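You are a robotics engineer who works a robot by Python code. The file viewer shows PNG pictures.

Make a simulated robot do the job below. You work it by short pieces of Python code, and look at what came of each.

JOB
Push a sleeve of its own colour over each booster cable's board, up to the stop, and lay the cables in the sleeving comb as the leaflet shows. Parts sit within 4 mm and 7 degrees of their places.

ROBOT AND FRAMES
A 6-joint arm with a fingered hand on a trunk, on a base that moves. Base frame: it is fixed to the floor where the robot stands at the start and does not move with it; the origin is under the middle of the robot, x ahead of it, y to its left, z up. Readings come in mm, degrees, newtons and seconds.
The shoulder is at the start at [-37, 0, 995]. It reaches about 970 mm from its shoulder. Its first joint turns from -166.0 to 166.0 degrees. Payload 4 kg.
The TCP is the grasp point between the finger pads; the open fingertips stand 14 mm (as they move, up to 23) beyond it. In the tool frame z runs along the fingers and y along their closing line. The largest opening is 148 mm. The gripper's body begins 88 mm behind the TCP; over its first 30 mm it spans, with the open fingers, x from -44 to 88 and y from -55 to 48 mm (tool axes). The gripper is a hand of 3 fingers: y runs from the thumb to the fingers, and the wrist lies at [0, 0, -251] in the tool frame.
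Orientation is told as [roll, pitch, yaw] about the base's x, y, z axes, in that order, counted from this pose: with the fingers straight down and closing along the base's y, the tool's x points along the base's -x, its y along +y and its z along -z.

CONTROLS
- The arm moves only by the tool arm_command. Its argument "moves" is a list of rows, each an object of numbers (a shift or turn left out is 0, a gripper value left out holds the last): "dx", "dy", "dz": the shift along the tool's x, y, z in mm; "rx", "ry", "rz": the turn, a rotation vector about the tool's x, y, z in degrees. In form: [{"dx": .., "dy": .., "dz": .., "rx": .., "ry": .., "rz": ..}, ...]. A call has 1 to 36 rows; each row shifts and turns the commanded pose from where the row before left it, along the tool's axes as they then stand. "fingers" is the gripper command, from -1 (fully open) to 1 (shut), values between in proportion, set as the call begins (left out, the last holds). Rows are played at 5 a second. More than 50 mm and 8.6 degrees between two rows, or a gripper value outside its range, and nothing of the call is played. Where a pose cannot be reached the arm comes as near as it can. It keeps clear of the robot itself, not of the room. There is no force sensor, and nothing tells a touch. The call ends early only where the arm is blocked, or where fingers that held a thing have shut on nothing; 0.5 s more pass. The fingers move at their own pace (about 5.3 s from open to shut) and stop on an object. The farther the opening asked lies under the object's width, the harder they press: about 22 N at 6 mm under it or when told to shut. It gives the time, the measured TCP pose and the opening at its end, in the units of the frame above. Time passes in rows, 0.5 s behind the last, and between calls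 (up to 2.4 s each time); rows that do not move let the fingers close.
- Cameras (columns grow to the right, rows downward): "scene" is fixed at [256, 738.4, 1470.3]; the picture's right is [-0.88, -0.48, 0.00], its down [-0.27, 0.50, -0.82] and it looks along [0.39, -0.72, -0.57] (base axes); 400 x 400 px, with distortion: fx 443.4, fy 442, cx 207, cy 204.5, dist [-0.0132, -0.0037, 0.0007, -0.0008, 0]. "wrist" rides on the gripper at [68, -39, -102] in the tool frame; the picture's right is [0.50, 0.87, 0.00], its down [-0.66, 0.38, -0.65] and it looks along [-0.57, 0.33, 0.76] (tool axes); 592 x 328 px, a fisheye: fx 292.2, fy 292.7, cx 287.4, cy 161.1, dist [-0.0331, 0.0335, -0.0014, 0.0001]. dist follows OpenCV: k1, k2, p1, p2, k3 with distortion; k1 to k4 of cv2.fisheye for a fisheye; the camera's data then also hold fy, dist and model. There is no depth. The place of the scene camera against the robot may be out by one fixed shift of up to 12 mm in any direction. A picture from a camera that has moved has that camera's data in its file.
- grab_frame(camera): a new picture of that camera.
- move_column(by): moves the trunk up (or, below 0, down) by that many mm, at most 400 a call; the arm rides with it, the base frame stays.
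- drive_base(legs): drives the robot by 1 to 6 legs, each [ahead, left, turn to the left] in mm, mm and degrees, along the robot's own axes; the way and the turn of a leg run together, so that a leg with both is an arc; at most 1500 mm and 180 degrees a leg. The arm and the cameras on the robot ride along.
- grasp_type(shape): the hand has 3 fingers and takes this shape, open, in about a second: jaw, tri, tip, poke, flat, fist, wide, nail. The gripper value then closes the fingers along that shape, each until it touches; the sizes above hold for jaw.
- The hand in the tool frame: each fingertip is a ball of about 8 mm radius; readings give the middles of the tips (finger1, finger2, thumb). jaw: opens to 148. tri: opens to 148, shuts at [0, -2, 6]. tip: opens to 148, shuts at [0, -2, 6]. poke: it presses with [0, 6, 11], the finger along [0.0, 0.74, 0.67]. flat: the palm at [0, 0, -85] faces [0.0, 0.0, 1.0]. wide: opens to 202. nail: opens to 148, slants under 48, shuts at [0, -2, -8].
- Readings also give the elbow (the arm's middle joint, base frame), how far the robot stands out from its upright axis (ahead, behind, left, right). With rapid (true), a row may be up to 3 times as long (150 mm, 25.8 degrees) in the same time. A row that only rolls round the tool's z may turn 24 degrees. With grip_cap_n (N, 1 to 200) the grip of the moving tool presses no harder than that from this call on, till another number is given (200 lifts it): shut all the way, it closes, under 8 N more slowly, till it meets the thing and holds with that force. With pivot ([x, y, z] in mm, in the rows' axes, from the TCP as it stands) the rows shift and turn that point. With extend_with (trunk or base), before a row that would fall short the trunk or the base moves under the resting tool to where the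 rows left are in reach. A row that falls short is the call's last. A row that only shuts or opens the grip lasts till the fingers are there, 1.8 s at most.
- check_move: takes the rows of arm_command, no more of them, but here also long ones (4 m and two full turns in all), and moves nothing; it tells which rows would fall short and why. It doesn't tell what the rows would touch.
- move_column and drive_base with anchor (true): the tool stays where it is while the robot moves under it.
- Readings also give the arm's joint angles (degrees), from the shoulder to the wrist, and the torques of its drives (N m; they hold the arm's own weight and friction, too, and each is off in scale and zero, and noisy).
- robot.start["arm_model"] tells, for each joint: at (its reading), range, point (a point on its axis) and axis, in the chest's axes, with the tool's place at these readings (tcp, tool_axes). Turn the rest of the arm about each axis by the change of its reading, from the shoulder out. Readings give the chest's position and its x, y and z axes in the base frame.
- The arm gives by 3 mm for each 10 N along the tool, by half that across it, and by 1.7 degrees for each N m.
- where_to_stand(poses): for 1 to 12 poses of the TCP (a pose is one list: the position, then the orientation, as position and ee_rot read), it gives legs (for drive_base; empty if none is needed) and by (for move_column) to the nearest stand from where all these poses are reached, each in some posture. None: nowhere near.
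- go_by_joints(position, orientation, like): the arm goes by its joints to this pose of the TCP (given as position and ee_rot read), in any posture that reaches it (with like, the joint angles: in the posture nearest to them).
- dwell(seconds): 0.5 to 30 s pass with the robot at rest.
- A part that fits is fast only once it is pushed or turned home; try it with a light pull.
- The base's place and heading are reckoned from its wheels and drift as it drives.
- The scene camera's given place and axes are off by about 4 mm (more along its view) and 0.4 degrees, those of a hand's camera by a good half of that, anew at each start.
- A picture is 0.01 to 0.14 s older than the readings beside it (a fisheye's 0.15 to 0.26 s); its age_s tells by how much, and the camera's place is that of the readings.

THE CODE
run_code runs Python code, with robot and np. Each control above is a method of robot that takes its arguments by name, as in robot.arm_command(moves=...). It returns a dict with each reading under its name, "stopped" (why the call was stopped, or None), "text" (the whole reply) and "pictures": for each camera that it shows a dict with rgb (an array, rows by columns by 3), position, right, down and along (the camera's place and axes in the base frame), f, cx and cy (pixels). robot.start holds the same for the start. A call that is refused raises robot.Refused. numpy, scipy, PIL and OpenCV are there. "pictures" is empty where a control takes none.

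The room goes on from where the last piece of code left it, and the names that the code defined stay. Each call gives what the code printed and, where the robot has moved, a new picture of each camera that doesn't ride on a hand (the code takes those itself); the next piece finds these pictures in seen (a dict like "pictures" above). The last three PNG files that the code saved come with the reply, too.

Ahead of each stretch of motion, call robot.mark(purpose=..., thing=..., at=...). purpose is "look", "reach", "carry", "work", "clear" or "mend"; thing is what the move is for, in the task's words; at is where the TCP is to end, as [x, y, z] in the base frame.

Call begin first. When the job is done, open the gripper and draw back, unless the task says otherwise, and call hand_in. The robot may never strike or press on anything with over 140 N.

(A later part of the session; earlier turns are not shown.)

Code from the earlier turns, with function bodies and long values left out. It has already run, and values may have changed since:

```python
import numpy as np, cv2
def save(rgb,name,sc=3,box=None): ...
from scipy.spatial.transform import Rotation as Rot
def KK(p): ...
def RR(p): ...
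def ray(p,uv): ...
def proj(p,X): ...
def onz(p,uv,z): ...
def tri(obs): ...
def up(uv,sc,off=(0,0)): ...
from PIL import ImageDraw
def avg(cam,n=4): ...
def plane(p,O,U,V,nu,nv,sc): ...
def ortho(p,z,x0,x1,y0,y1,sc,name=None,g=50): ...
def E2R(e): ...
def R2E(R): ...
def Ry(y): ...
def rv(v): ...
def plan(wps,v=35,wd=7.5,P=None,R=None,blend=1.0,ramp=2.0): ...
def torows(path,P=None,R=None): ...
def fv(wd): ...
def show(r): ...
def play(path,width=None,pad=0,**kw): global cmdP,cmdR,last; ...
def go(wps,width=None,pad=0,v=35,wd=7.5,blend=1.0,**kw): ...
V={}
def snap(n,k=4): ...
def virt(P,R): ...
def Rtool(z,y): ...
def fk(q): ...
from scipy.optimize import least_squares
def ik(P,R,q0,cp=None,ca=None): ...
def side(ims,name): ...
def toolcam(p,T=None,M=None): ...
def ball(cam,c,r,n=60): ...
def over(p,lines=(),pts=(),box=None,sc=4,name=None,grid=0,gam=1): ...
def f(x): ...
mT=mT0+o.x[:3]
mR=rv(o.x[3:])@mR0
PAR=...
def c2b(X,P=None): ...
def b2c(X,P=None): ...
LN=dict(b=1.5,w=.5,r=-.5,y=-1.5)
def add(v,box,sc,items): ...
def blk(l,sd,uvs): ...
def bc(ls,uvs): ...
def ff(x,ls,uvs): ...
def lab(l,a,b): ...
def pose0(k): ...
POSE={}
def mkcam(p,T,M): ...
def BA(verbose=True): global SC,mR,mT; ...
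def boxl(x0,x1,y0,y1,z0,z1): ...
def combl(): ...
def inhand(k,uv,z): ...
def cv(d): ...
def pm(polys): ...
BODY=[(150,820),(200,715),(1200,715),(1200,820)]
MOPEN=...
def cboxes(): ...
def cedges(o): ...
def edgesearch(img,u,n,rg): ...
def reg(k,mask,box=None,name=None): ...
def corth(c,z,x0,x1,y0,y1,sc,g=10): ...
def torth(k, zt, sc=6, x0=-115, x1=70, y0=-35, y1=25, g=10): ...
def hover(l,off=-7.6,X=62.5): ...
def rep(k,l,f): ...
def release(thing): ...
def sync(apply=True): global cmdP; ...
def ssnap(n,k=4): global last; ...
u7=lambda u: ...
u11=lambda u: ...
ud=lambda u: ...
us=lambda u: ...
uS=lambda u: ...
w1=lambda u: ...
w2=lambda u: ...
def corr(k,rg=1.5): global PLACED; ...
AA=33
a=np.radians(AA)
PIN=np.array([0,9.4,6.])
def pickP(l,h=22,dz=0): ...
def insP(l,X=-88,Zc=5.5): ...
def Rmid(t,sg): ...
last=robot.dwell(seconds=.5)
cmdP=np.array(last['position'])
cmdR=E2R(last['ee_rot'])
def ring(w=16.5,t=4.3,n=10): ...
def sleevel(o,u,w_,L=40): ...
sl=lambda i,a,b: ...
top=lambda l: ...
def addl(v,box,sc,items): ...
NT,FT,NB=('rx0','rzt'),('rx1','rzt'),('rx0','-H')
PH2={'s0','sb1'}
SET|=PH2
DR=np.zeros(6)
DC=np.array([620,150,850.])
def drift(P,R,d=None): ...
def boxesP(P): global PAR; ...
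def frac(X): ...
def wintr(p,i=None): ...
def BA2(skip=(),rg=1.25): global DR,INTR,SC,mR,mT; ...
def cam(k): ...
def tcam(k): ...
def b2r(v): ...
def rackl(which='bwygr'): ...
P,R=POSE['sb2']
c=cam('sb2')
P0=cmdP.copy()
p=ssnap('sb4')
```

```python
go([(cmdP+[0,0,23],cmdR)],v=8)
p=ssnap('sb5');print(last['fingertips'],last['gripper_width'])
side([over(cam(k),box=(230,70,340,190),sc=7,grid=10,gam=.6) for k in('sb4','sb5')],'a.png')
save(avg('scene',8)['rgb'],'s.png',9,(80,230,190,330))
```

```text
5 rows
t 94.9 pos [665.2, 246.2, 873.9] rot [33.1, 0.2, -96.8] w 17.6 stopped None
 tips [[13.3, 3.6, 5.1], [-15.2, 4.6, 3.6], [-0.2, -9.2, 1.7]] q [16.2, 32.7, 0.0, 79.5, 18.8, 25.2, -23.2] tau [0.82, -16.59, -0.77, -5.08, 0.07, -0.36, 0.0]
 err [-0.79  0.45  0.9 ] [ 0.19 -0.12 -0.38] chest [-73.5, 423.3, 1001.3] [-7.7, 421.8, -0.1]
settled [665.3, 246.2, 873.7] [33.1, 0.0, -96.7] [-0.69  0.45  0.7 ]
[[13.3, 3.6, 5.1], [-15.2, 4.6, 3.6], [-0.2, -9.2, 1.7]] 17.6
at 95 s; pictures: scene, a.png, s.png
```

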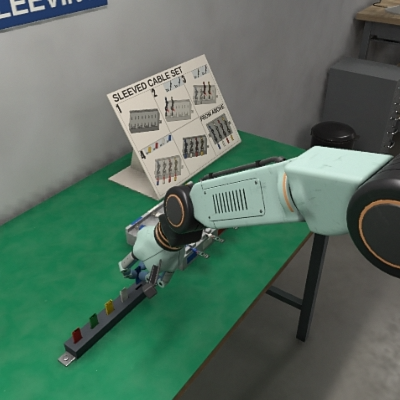

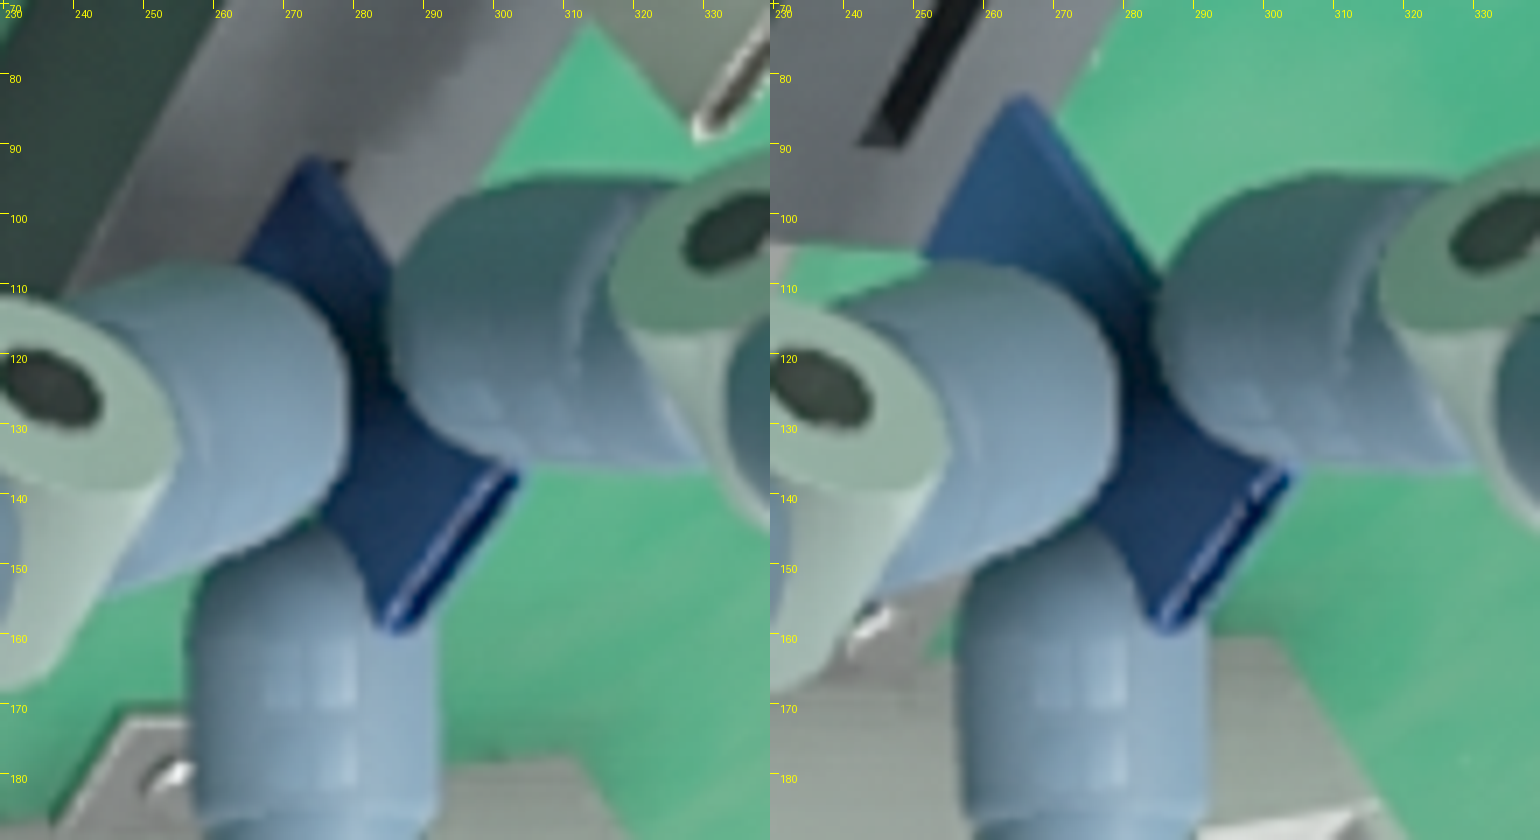

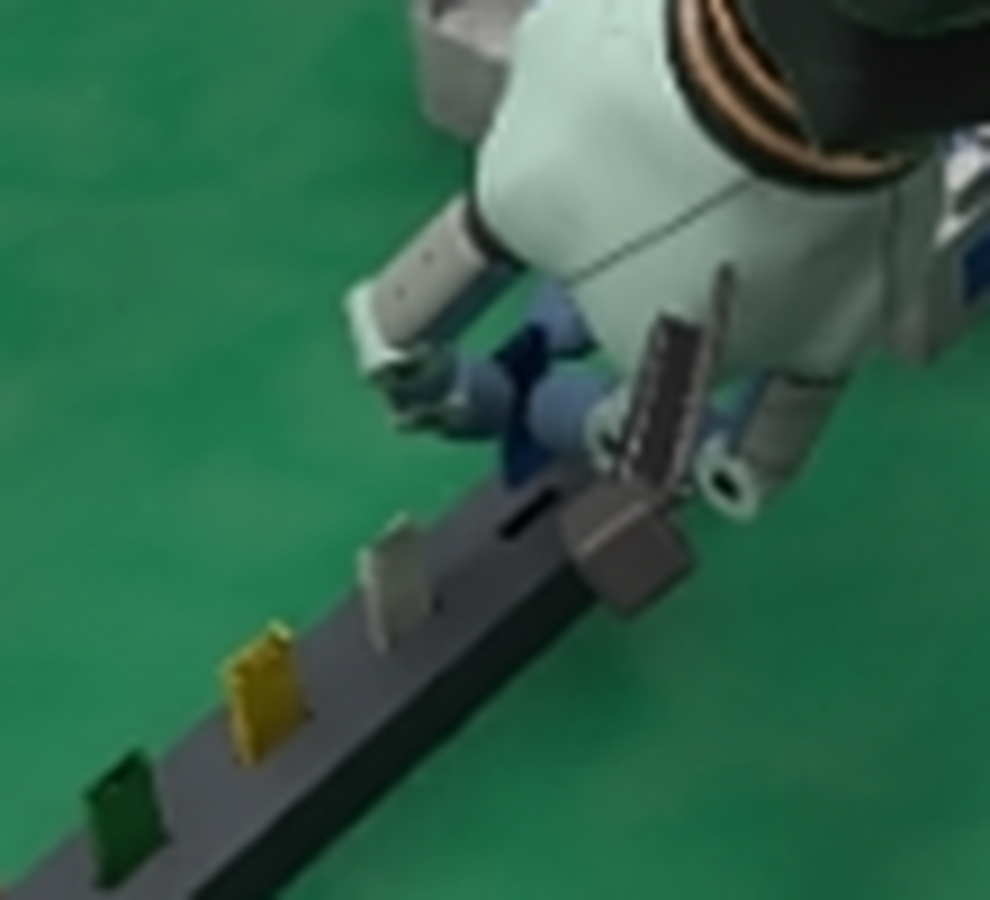

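```python
def circ(c,r): t=np.linspace(0,2*np.pi,30);return np.c_[c[0]+r*np.cos(t),c[1]+r*np.sin(t)]*2.5
FRONT=[[(205,820),(260,380),(295,290),(410,280),(530,270),(620,262),(660,370),(560,430),(440,470),(435,760)],circ((259,127),23),[(760,228),(850,222),(1030,290),(1100,480),(1170,820),(945,780),(900,430),(830,365),(760,350)],circ((306,115),23.5),BODY]
MFRONT=pm(FRONT);MSL=pm(FRONT+[[(632,350),(745,350),(765,760),(635,760)],[(610,270),(655,195),(685,200),(780,345),(720,410)]])
def redges(which):
    g=PAR;X=[];D=[]
    for x,z in((g['rx0'],g['rzt']),(g['rx1'],g['rzt']),(g['rx0'],-g['H'])):
        for y in np.arange(213,405,3.):X.append([x-g['ryaw']*.01745*(y-228),y,z]);D.append([0,1,0])
    for x in np.arange(17,44,2.):X.append([x,g['ry0'],g['rzt']]);D.append([1,0,0])
    for i,l in enumerate('bwygr'):
        if l not in which and l!=HELD:
            for sd in(-1,1):
                for dx in(-1,0,1):X.append([g['sx']+dx,g['sy']+i*g['sp']+sd*g['sw'],g['rzt']]);D.append([1,0,0])
    return np.array(X,float),np.array(D,float)
HELD='b'
def reg2(k,mask,which=None,pts=(),name=None,box=None,rgs=(3,2,1.5,1.25,1.25),extra=None):
    P0,R0_=drift(*pose0(k));img=cv2.GaussianBlur(V[k]['rgb'].astype(np.float32),(0,0),.6);x=np.zeros(6);Wi=wintr(V[k])
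    def C(x): R=rv(x[3:])@R0_;return mkcam(Wi,P0+x[:3]+R@mT,R@mR)
    Xc,Dc=cedges(b2c(C(x)['position']));mask=mask.copy()
    if which is not None:
        a,b=redges(which);Xc=np.r_[Xc,a];Dc=np.r_[Dc,b]
        for l in which:
            u=proj(C(x),c2b(np.concatenate(sleevel([PAR['tx'+l],PAR['ty'+l],PAR['sz']],[0,0,-1],[0,1,0],26))));m=np.zeros_like(mask);cv2.fillConvexPoly(m,cv2.convexHull(u.astype(np.int32)),1);mask|=cv2.dilate(m,np.ones((9,9),np.uint8))
    X0=c2b(Xc);X1=c2b(Xc+Dc);PX=c2b([eval(e,{},PAR) for e,_ in pts]) if pts else None
    for rg in rgs:
        c=C(x);u=proj(c,X0);t=proj(c,X1)-u;t/=np.linalg.norm(t,axis=1,keepdims=True);n=np.c_[-t[:,1],t[:,0]]
        ok=(u[:,0]>5)&(u[:,0]<586)&(u[:,1]>5)&(u[:,1]<322);ui=np.clip(u.round().astype(int),0,[591,327]);ok&=mask[ui[:,1],ui[:,0]]==0
        s_,g,inn=edgesearch(img,u,n,rg);ok&=inn&(g>10);m=(u+s_[:,None]*n)[ok];nn=n[ok];XX=X0[ok]
        o=least_squares(lambda x:np.r_[((proj(C(x),XX)-m)*nn).sum(1)/1.,x[:3]/.6,x[3:]/.06,(proj(C(x),PX)-[q for _,q in pts]).ravel()/.4 if pts else []],x,loss='soft_l1',f_scale=.7);x=o.x
    POSE[k]=(P0+x[:3],rv(x[3:])@R0_);print(k,'n',ok.sum(),'rms',(np.sqrt(np.mean(o.fun[:ok.sum()]**2))).round(2),'dx',x,'TCP in comb',b2c(POSE[k][0]))
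    if name: over(cam(k),combl()+(rackl(which) if which is not None else []),box=box,sc=2.6 if box is None else 5,name=name,gam=.7)
reg2('sb2',MOPEN|MSL,'bwygr')
reg2('sb4',MSL,'wygr',pts=[(sl(0,1,1),up((354,160),7,(230,70)))],name='a.png')
HELD='';reg2('sb5',MSL,'wygr')
P,R=POSE['sb4'];slotT=R.T@(c2b([PAR['sx'],PAR['sy'],PAR['rzt']])-P);print(slotT)
U0=np.array([0,-np.sin(a:=np.radians(AA)),np.cos(a)]);S0R=np.array([U0,[-1,0,0],np.cross(U0,[-1,0,0])]).T  # columns: along, left, up (as at the board)
def sring(w,t): r=ring(w,t,14);return np.c_[np.zeros(len(r)),r]
SD=dict(L=40.,w=16.7,t=4.4)
def fitsleeve(k,x0=None,slot=None,free=False,mask=None,xm=None,pri=None,name=None):
    c=tcam(k);img=cv2.GaussianBlur(np.sqrt(V[k]['rgb']/255.).astype(np.float32)*255,(0,0),.5);mask=MFRONT if mask is None else mask
    xm=V[k]['tips'][:2,0].mean() if xm is None else xm
    x=np.r_[-.7,9.5,1,0,0,0,SD['L'],SD['w'],SD['t']] if x0 is None else np.array(x0)
    def pts(x): M=S0R@rv(x[3:6]);r=sring(x[7],x[8]);return x[:3]+np.r_[r,r+[x[6],0,0]]@M.T
    def hull(x):
        u=proj(c,pts(x));return u[cv2.convexHull(u.astype(np.float32),returnPoints=False).ravel()]
    def sd(h,m):
        e=np.roll(h,-1,0)-h;L=np.linalg.norm(e,axis=1);k_=L>1e-4;n=np.c_[e[:,1],-e[:,0]][k_]/L[k_,None];n*=np.sign(((h[k_]-h.mean(0))*n).sum(1))[:,None]
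        return ((m[:,None]-h[k_][None])*n[None]).sum(2).max(1)
    for rg in(6,4,3,2,1.5,1.5):
        h=hull(x);hh=np.r_[h,h[:1]];s=np.r_[0,np.cumsum(np.linalg.norm(np.diff(hh,axis=0),axis=1))];q=np.arange(0,s[-1],1.)
        I=lambda q:np.c_[np.interp(q%s[-1],s,hh[:,0]),np.interp(q%s[-1],s,hh[:,1])];u=I(q);t=I(q+.7)-I(q-.7);t/=np.linalg.norm(t,axis=1,keepdims=True);n=np.c_[-t[:,1],t[:,0]]
        s_,g,inn=edgesearch(img,u,n,rg);m=u+s_[:,None]*n;mi=m.round().astype(int);ui=u.round().astype(int);ok=inn&(g>6)&(mask[mi[:,1],mi[:,0]]==0)&(mask[ui[:,1],ui[:,0]]==0);m=m[ok]
        def f(x):
            M=S0R@rv(x[3:6]);e=sd(hull(x),m);r=[np.sign(e)*np.sqrt(2*.25*(np.sqrt(1+e*e/.25)-1))/.6,[((x[:3]+5*M[:,0])[0]-xm)/.5],x[3:6]/[2.5,8,2.5],(x[6:]-list(SD.values()))/([.7,.4,.3] if free else .02)]
            if slot is not None:r.append((M.T@(slot-x[:3]))[1:]/[.6,.4])
            if pri is not None:r.append((x[:6]-pri[0][:6])/pri[1])
            return np.concatenate(r)
        o=least_squares(f,x,diff_step=None,x_scale=1.);x=o.x
    M=S0R@rv(x[3:6]);print(k,'sleeve n',len(m),'rms',(sd(hull(x),m).std()).round(2),'x',x,'mouth',x[:3]+x[6]*M[:,0],'sd',np.sqrt(np.diag(np.linalg.inv(o.jac.T@o.jac)))[:6])
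    if name:
        im=over(c,sleevel(x[:3],M[:,0],M[:,1],x[6]),box=(230,60,340,180),sc=8,gam=.6);d=ImageDraw.Draw(im)
        for q in (m-[230,60]+.5)*8-.5:d.ellipse([q[0]-1,q[1]-1,q[0]+1,q[1]+1],fill=(255,255,0))
        im.save(name)
    return x
xs=fitsleeve('sb5',free=True);xs=fitsleeve('sb5',xs,slot=slotT,free=True,name='b.png')
print([(S0R@rv(xs[3:6])).T@(t-xs[:3]) for t in V['sb5']['tips']])
```

```text
sb2 n 147 rms 0.47 dx [ 0.11  0.06 -0.47  0.15 -0.1  -0.08] TCP in comb [ 18.11 229.19   8.87]
sb4 n 144 rms 0.44 dx [-1.21  0.03 -1.19 -0.03 -0.02  0.01] TCP in comb [ 20.59 230.01  14.75]
sb5 n 172 rms 0.42 dx [-0.24  0.29 -1.45 -0.04 -0.02 -0.04] TCP in comb [ 19.91 229.69  37.92]
[-1.21 -6.64 28.17]
sb5 sleeve n 101 rms 0.39 x [-1.11  8.51  1.55 -0.96  2.24  1.27 39.85 16.23  4.02] mouth [ -1.98 -11.86  35.79] sd [0.5  0.33 0.73 1.09 0.96 0.8 ]
sb5 sleeve n 101 rms 0.38 x [-1.23  8.56  1.73 -1.12  2.52  1.3  40.04 16.14  4.07] mouth [ -2.13 -11.74  36.23] sd [0.41 0.28 0.55 1.06 0.89 0.75]
[array([  5.09, -14.7 ,   2.27]), array([ 3.93, 13.83,  2.74]), array([ 8.95, -1.54, 15.3 ])]
at 95 s; pictures: a.png, b.png
```

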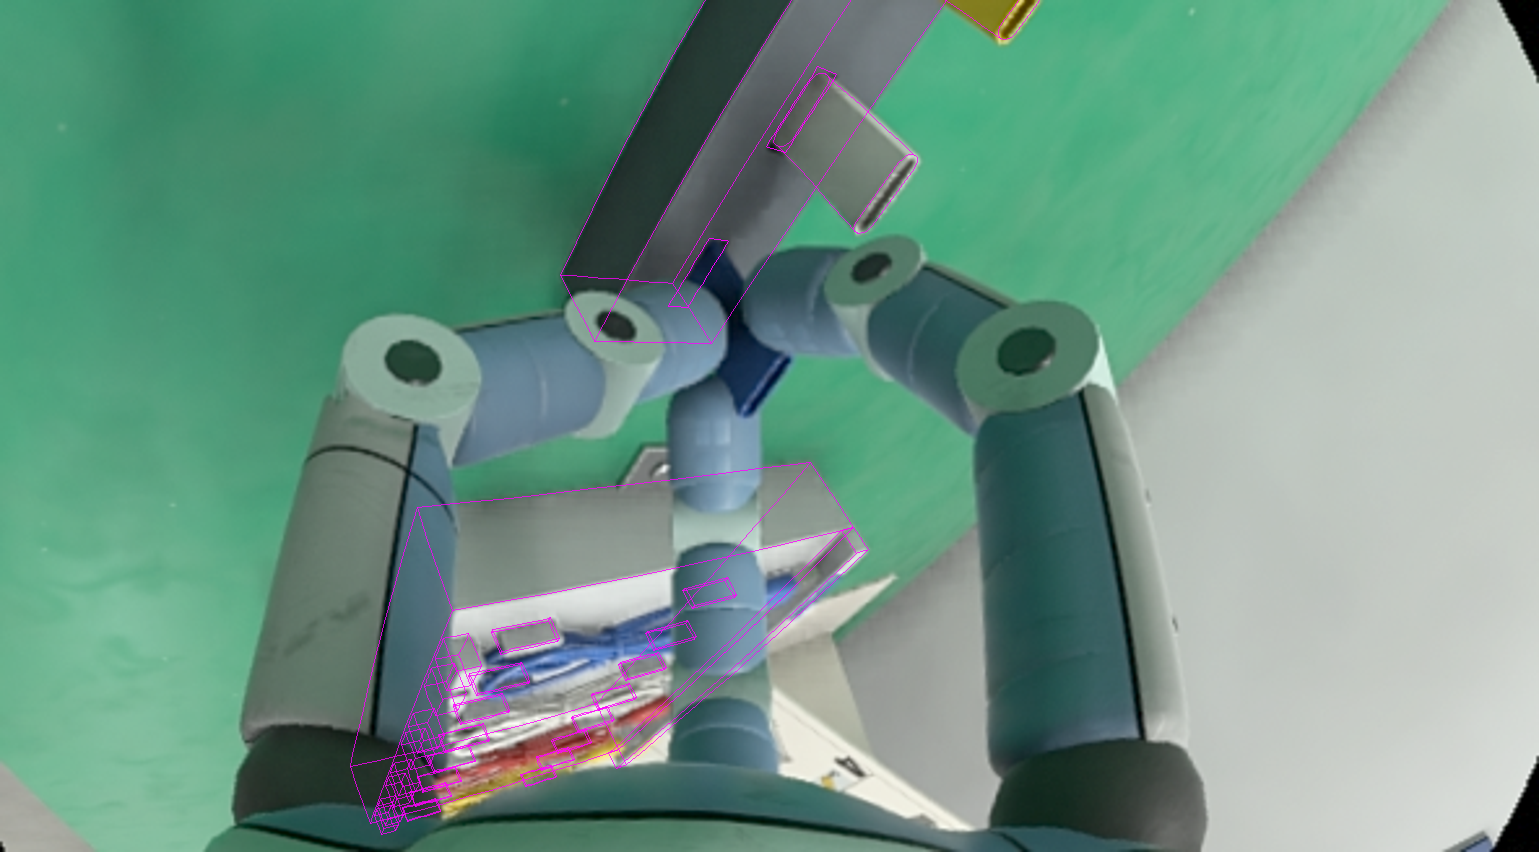

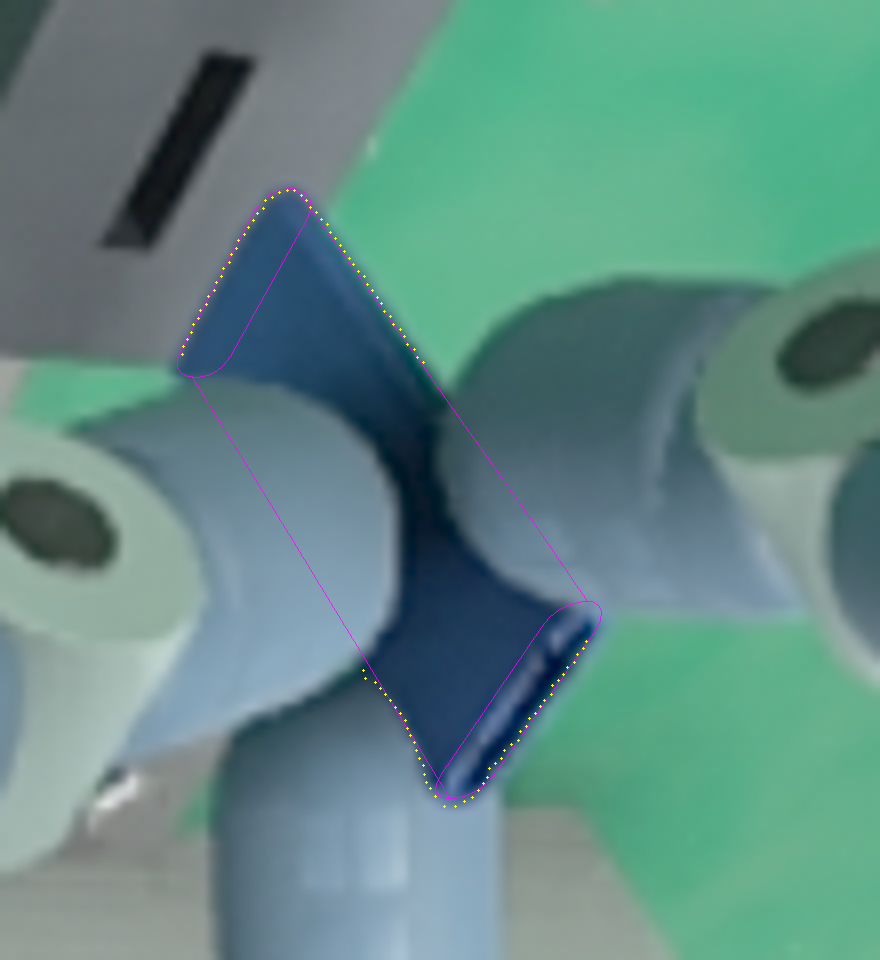

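```python
SD.update(L=40.,w=16.3,t=4.1)
def undrift(P,R): M=rv(DR[3:]);return DC+M.T@(P-DC-DR[:3]),M.T@R
def mouthpose(xs,m,e=(0,0,0)):
    M=S0R@rv(xs[3:6]);R=rv([0,0,PAR['yaw']])@rv(e)@M.T;return undrift(c2b(m)-R@(xs[:3]+xs[6]*M[:,0]),R)
def carry(Pe,Re):
    P0=cmdP.copy();w=[]
    for t,z in((.2,892),(.5,897),(.8,886)):
        P=P0+(Pe-P0)*(t*1.05)+[-22*np.sin(np.pi*t),0,0];P[2]=z;w.append((P,Rmid(t*1.08,1)))
    return plan(w+[(Pe,Re)],v=[22,22,22,12],wd=8,blend=2)
def qcheck(path):
    q=last['joint angles'];Q=[]
    for P,R in path: q,e=ik(P,R,q);Q.append([*q,e])
    Q=np.array(Q);print('q min',Q.min(0),'max',Q.max(0),'step',np.abs(np.diff(Q,axis=0)).max(0))
Pe,Re=mouthpose(xs,[-64,91.4,14],(0,0,-.7));print(Pe,R2E(Re))
path=carry(Pe,Re);qcheck(path);c=robot.check_move(moves=torows(path));print(c['text'])
if 'every row' in c['text']:
    play(path);p=ssnap('sb6');save(p['rgb'],'w.png',2.5)
    reg2('sb6',MSL,name='a.png',rgs=(5,4,3,2,1.5,1.25));xs6=fitsleeve('sb6',xs,pri=(xs,[.5,1,1,2,5,2]),name='b.png')
```

```text
[528.33 121.44 855.98] [-59.57  -1.14  81.52]
q min [ 16.7  21.1   0.   80.4  20.6  17.6 -22.5   0. ] max [ 37.4  32.1   0.  115.3 133.7  41.5  30.2   0. ] step [1.1 1.5 0.  2.6 7.6 2.7 4.1 0. ]
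every row is in reach
fingertips at the last pose, as now bent (base frame): [[528.0, 107.0, 849.0], [531.0, 136.0, 850.0], [534.0, 120.0, 862.0]]
25 rows
t 100.8 pos [527.6, 120.3, 856.1] rot [-59.4, -1.2, 81.2] w 17.6 stopped None
 tips [[13.3, 3.6, 5.1], [-15.2, 4.6, 3.6], [-0.2, -9.2, 1.7]] q [37.3, 27.8, 0.0, 115.4, 134.0, 41.1, 30.2] tau [1.37, -14.04, -0.73, -3.29, 0.3, 0.5, -0.12]
 err [-0.73 -1.14  0.12] [ 0.08  0.16 -0.31] chest [-73.4, 423.4, 1001.3] [-7.7, 421.8, -0.1]
settled [527.6, 120.4, 856.1] [-59.4, -1.1, 81.3] [-0.73 -1.04  0.12]
sb6 n 93 rms 0.4 dx [-0.92  0.89 -0.28  0.01 -0.    0.02] TCP in comb [-103.59   90.7    21.6 ]
sb6 sleeve n 94 rms 0.55 x [-1.59  8.77  1.61 -1.06  1.39  3.7  40.   16.29  4.1 ] mouth [ -4.16 -12.12  35.62] sd [0.31 0.2  0.42 0.98 0.31 0.41]
at 101 s; pictures: scene, w.png, a.png, b.png
```

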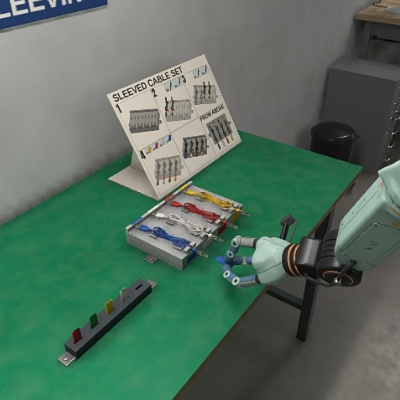

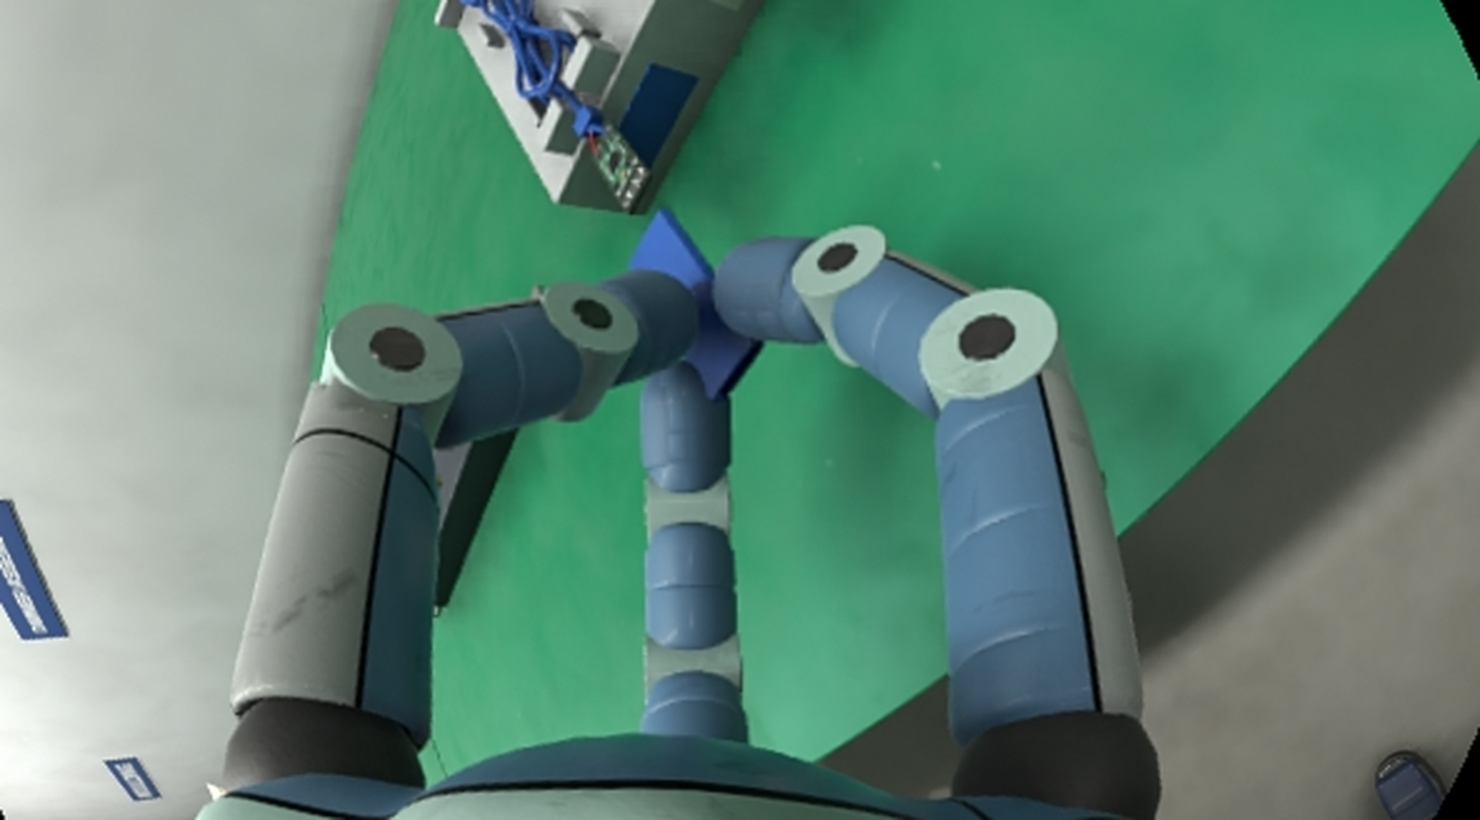

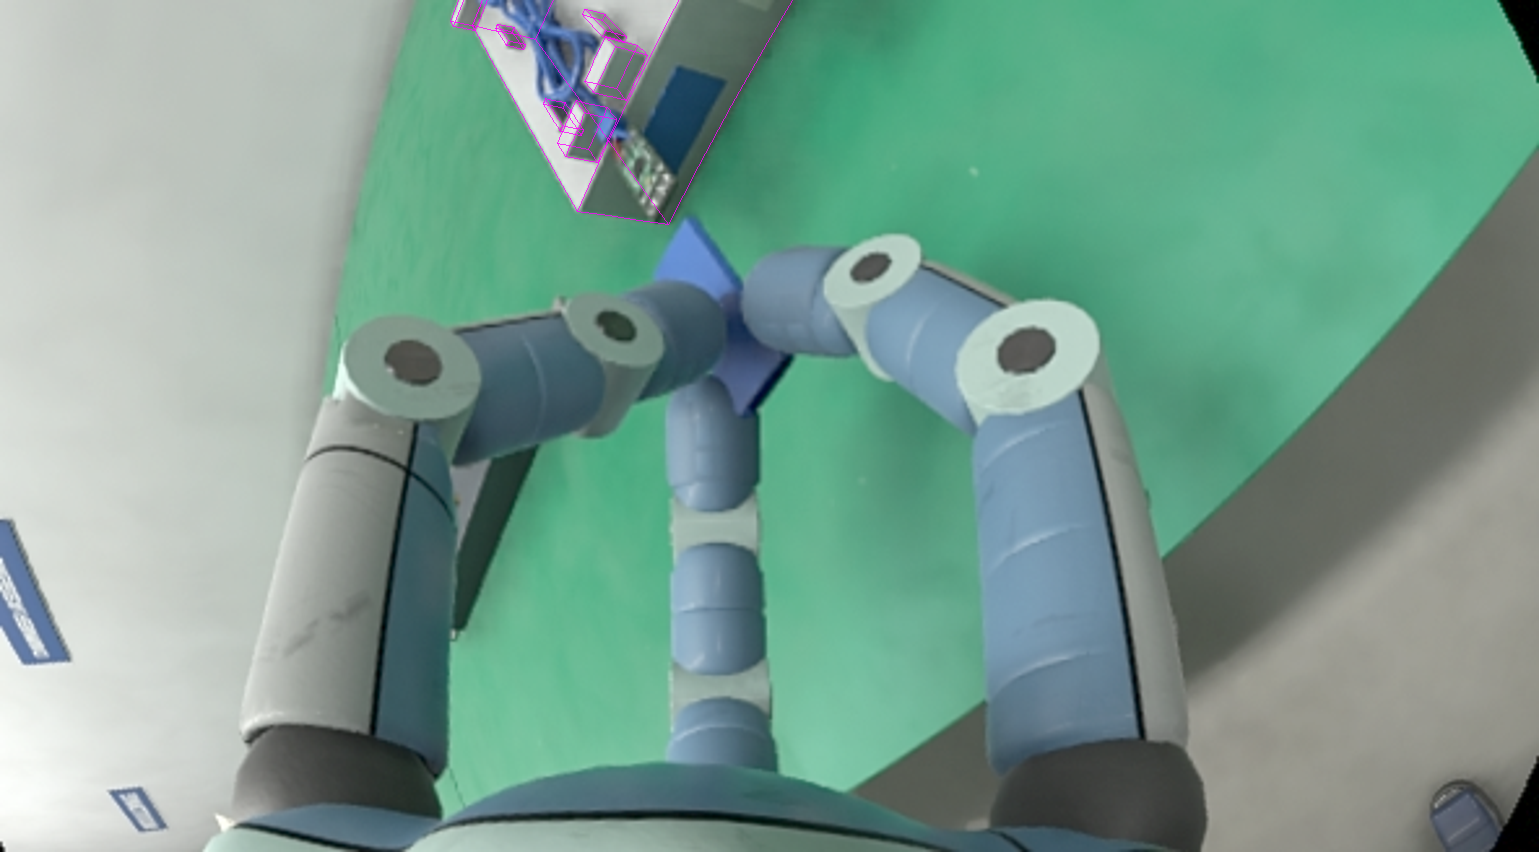

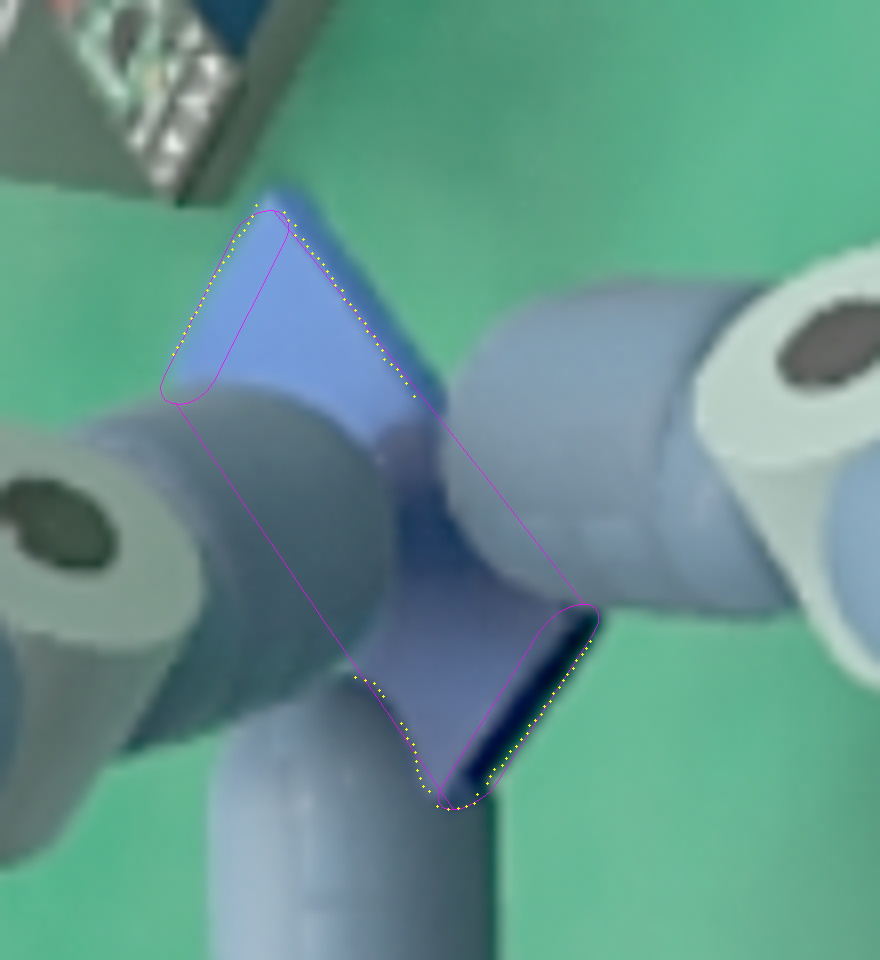

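```python
def bimg(k,l,z,sc=12,x0=-52,x1=0,hw=10):
    y=LN[l]*PAR['pit'];im=corth(cam(k),z,x0,x1,y-hw,y+hw,sc,g=5);ImageDraw.Draw(im).text((100,2),k,fill=(255,255,0));return im
side([bimg(k,'b',6) for k in('w1','w2','b11','r5','y6','sb6')],'a.png')
over(cam('sb6'),box=(205,10,290,100),sc=12,name='b.png',grid=10,gam=.7)
over(cam('w2'),box=(510,35,592,125),sc=12,name='c.png',grid=10,gam=.6)
```

```text
at 101 s; pictures: a.png, b.png, c.png
```

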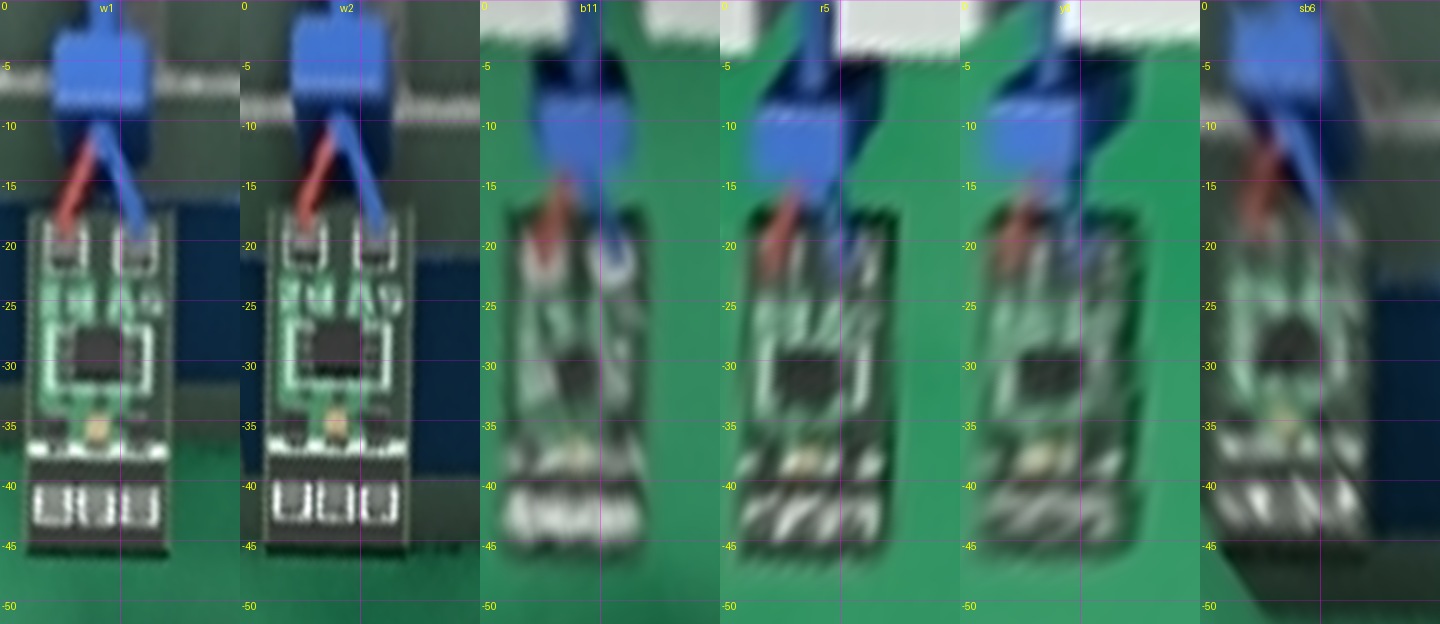

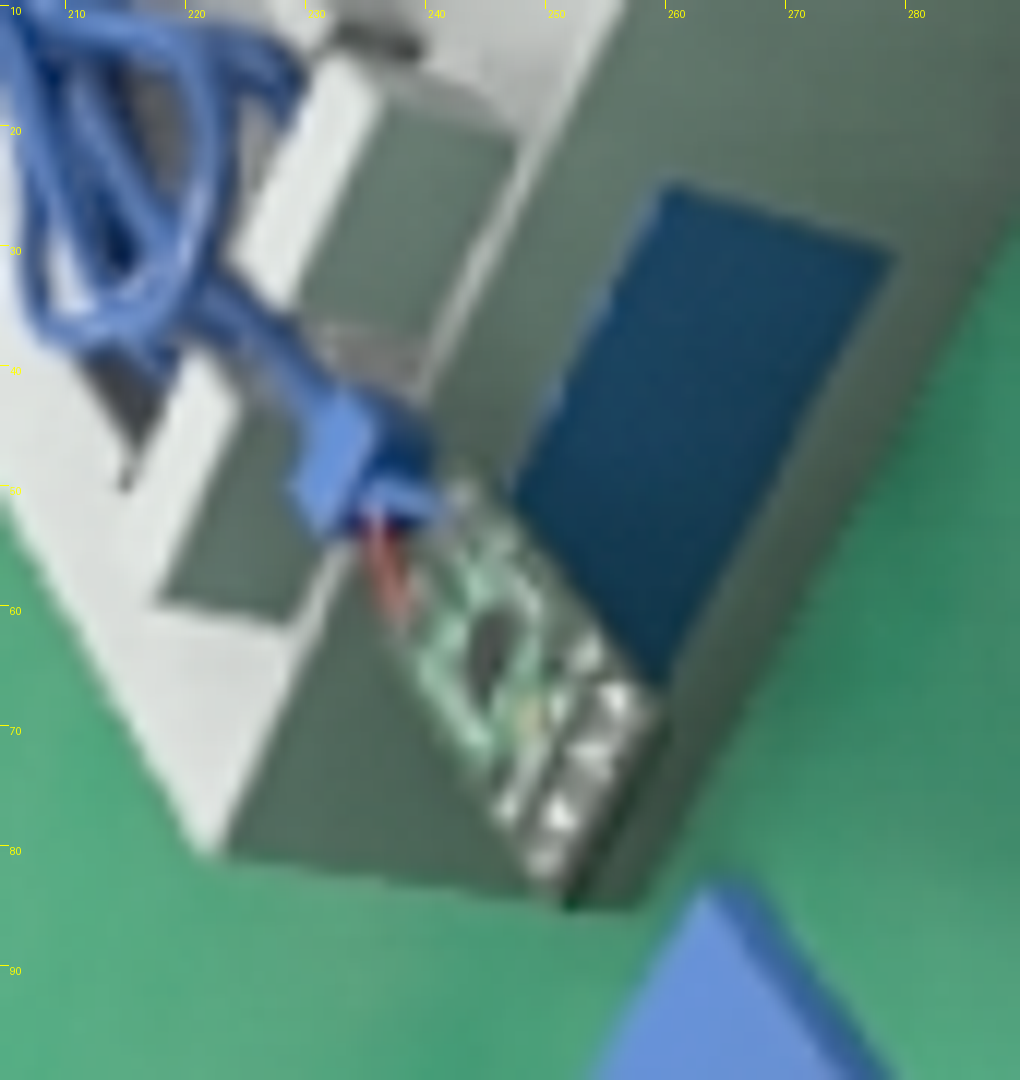

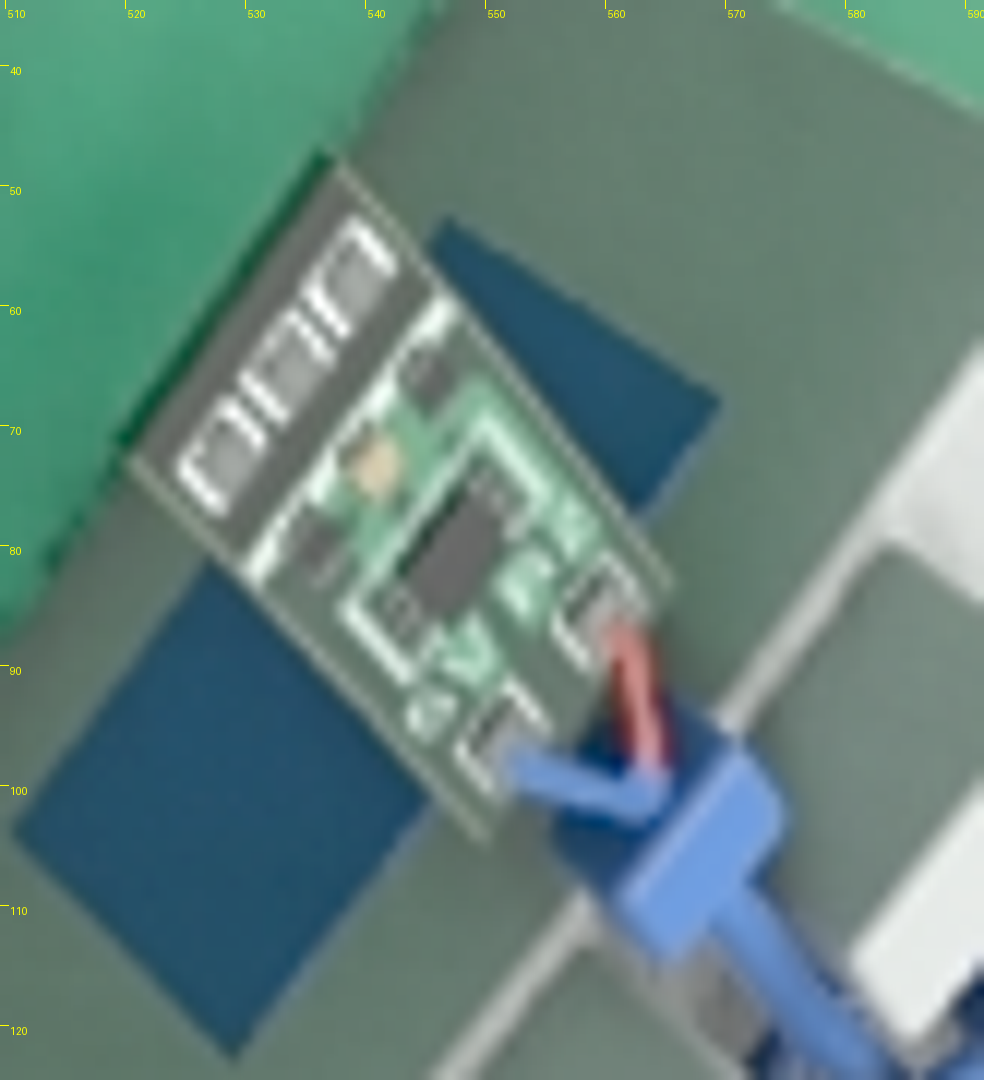

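```python
import inspect
def chroma(rgb):
    f=cv2.GaussianBlur(rgb.astype(np.float32),(0,0),.5);return np.dstack([f[...,1]-f[...,2],f[...,1]-f[...,0],.25*f.mean(2)])*1.3
def fitsleeve(k,x0=None,slot=None,free=False,mask=None,xm=None,pri=None,name=None,rgs=(6,4,3,2,1.5,1.5)):
    c=tcam(k);img=chroma(V[k]['rgb']);mask=MFRONT if mask is None else mask
    xm=V[k]['tips'][:2,0].mean() if xm is None else xm
    x=np.r_[-.7,9.5,1,0,0,0,SD['L'],SD['w'],SD['t']] if x0 is None else np.array(x0)
    def pts(x): M=S0R@rv(x[3:6]);r=sring(x[7],x[8]);return x[:3]+np.r_[r,r+[x[6],0,0]]@M.T
    def hull(x):
        u=proj(c,pts(x));return u[cv2.convexHull(u.astype(np.float32),returnPoints=False).ravel()]
    def sd(h,m):
        e=np.roll(h,-1,0)-h;L=np.linalg.norm(e,axis=1);k_=L>1e-4;n=np.c_[e[:,1],-e[:,0]][k_]/L[k_,None];n*=np.sign(((h[k_]-h.mean(0))*n).sum(1))[:,None]
        return ((m[:,None]-h[k_][None])*n[None]).sum(2).max(1)
    for rg in rgs:
        h=hull(x);hh=np.r_[h,h[:1]];s=np.r_[0,np.cumsum(np.linalg.norm(np.diff(hh,axis=0),axis=1))];q=np.arange(0,s[-1],1.)
        I=lambda q:np.c_[np.interp(q%s[-1],s,hh[:,0]),np.interp(q%s[-1],s,hh[:,1])];u=I(q);t=I(q+.7)-I(q-.7);t/=np.linalg.norm(t,axis=1,keepdims=True);n=np.c_[-t[:,1],t[:,0]]
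        s_,g,inn=edgesearch(img,u,n,rg);m=u+s_[:,None]*n;mi=m.round().astype(int);ui=u.round().astype(int);ok=inn&(g>4)&(mask[mi[:,1],mi[:,0]]==0)&(mask[ui[:,1],ui[:,0]]==0);m=m[ok]
        def f(x):
            M=S0R@rv(x[3:6]);e=sd(hull(x),m);r=[np.sign(e)*np.sqrt(2*.25*(np.sqrt(1+e*e/.25)-1))/.6,[((x[:3]+5*M[:,0])[0]-xm)/.5],x[3:6]/[2.5,8,2.5],(x[6:]-list(SD.values()))/([.7,.4,.3] if free else .02)]
            if slot is not None:r.append((M.T@(slot-x[:3]))[1:]/[.6,.4])
            if pri is not None:r.append((x[:6]-pri[0][:6])/pri[1])
            return np.concatenate(r)
        o=least_squares(f,x);x=o.x
    M=S0R@rv(x[3:6]);print(k,'sleeve n',len(m),'rms',(sd(hull(x),m).std()).round(2),'x',x,'mouth',x[:3]+x[6]*M[:,0])
    if name:
        im=over(c,sleevel(x[:3],M[:,0],M[:,1],x[6]),box=(225,55,335,175),sc=8,gam=.6);d=ImageDraw.Draw(im)
        for q in (m-[225,55]+.5)*8-.5:d.ellipse([q[0]-1,q[1]-1,q[0]+1,q[1]+1],fill=(255,255,0))
        im.save(name)
    return x
def where(k,x,l):
    P,R=POSE[k];M=S0R@rv(x[3:6]);m=b2c(P+R@(x[:3]+x[6]*M[:,0]))-[0,LN[l]*PAR['pit'],0];e=np.degrees(Rot.from_matrix(rv([0,0,PAR['yaw']]).T@R@M).as_rotvec());print(k,'mouth in lane',m,'turn',e);return m,e
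xa=fitsleeve('sb5',xs,slot=slotT,free=True)
xs6=fitsleeve('sb6',xs,slot=slotT,free=True,rgs=(2,1.5,1.5),name='b.png')
where('sb6',xs,'b');where('sb6',xa,'b');m,e=where('sb6',xs6,'b')
```

```text
sb5 sleeve n 98 rms 0.34 x [-1.22  8.85  1.18 -0.67  2.37  1.03 40.5  16.17  4.24] mouth [ -1.94 -11.78  36.03]
sb6 sleeve n 103 rms 0.37 x [-1.22  8.74  1.4  -0.15  2.28  1.2  40.53 16.2   4.02] mouth [ -2.07 -11.96  36.24]
sb6 mouth in lane [-66.38   1.81  13.25] turn [-0.05  0.19 -0.9 ]
sb6 mouth in lane [-66.54   1.63  13.38] turn [ 0.41  0.04 -1.16]
sb6 mouth in lane [-66.27   1.74  13.43] turn [ 0.93 -0.07 -0.98]
at 101 s; pictures: b.png
```

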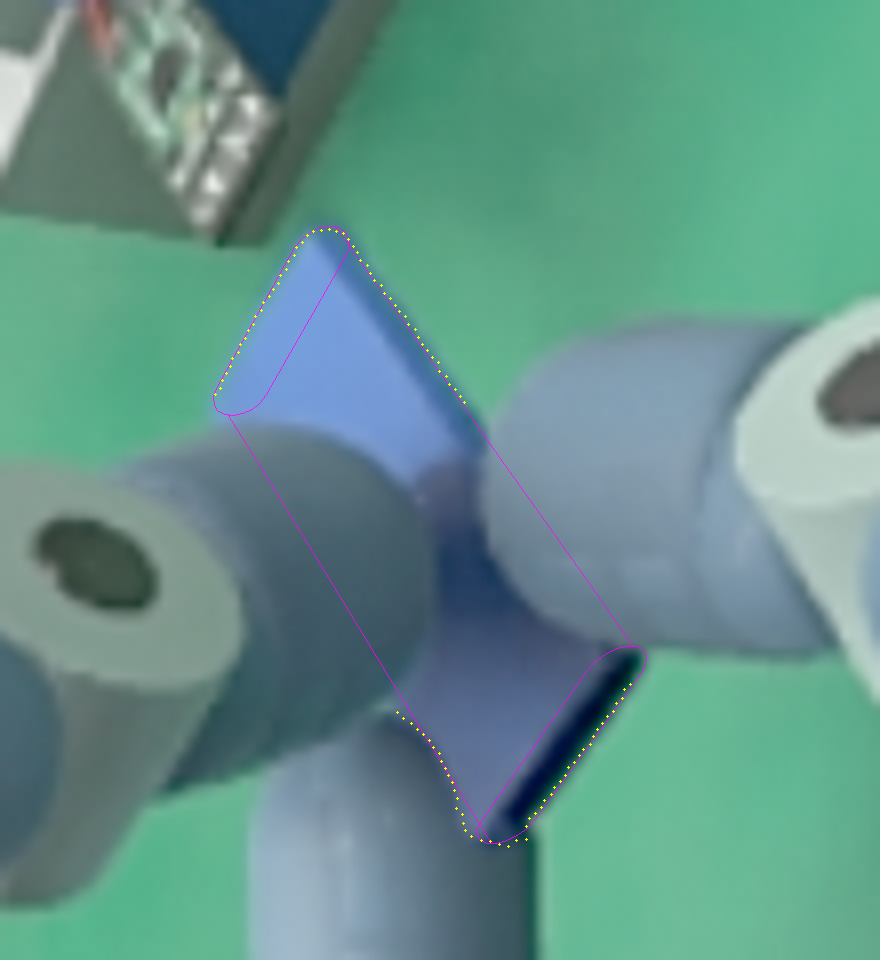

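```python
SD.update(L=40.3,w=16.2,t=4.1);xs=xs6.copy()
P0=cmdP.copy()
go([(P0+b2r([8,.3,-7.6]),cmdR),(P0+b2r([17.3,.3,-7.6]),cmdR)],v=5,blend=.5)
p=ssnap('sb7');reg2('sb7',MSL,name='a.png',box=(170,0,400,160))
x7=fitsleeve('sb7',xs,pri=(xs,[.3,.5,.5,1,3,1]),rgs=(2,1.5),name='b.png');where('sb7',xs,'b');where('sb7',x7,'b')
side([bimg(k,'b',6,x0=-60) for k in('w1','b11','sb6','sb7')],'c.png')
```

```text
6 rows
t 102.9 pos [544.7, 120.7, 847.9] rot [-59.4, -1.0, 81.4] w 17.6 stopped None
 tips [[13.3, 3.6, 5.1], [-15.2, 4.6, 3.6], [-0.2, -9.2, 1.7]] q [35.9, 29.9, 0.0, 112.3, 134.8, 39.8, 30.3] tau [1.53, -14.65, -0.77, -3.11, 0.31, 0.6, -0.1]
 err [-0.86  0.93 -0.5 ] [-0.12  0.19 -0.11] chest [-73.3, 423.3, 1001.3] [-7.7, 421.8, -0.1]
settled [544.3, 120.8, 847.9] [-59.4, -1.0, 81.4] [-1.26  1.03 -0.5 ]
sb7 n 96 rms 0.4 dx [-0.57  0.32 -0.13  0.01 -0.    0.01] TCP in comb [-86.17  91.76  13.96]
sb7 sleeve n 101 rms 0.36 x [-1.15  8.67  1.3  -0.43  1.99  1.   40.3  16.2   4.1 ] mouth [ -1.85 -12.09  35.84]
sb7 mouth in lane [-48.84   2.83   5.82] turn [ 0.88 -0.1  -0.93]
sb7 mouth in lane [-49.13   2.62   6.13] turn [ 0.59 -0.38 -1.14]
at 103 s; pictures: scene, a.png, b.png, c.png
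```

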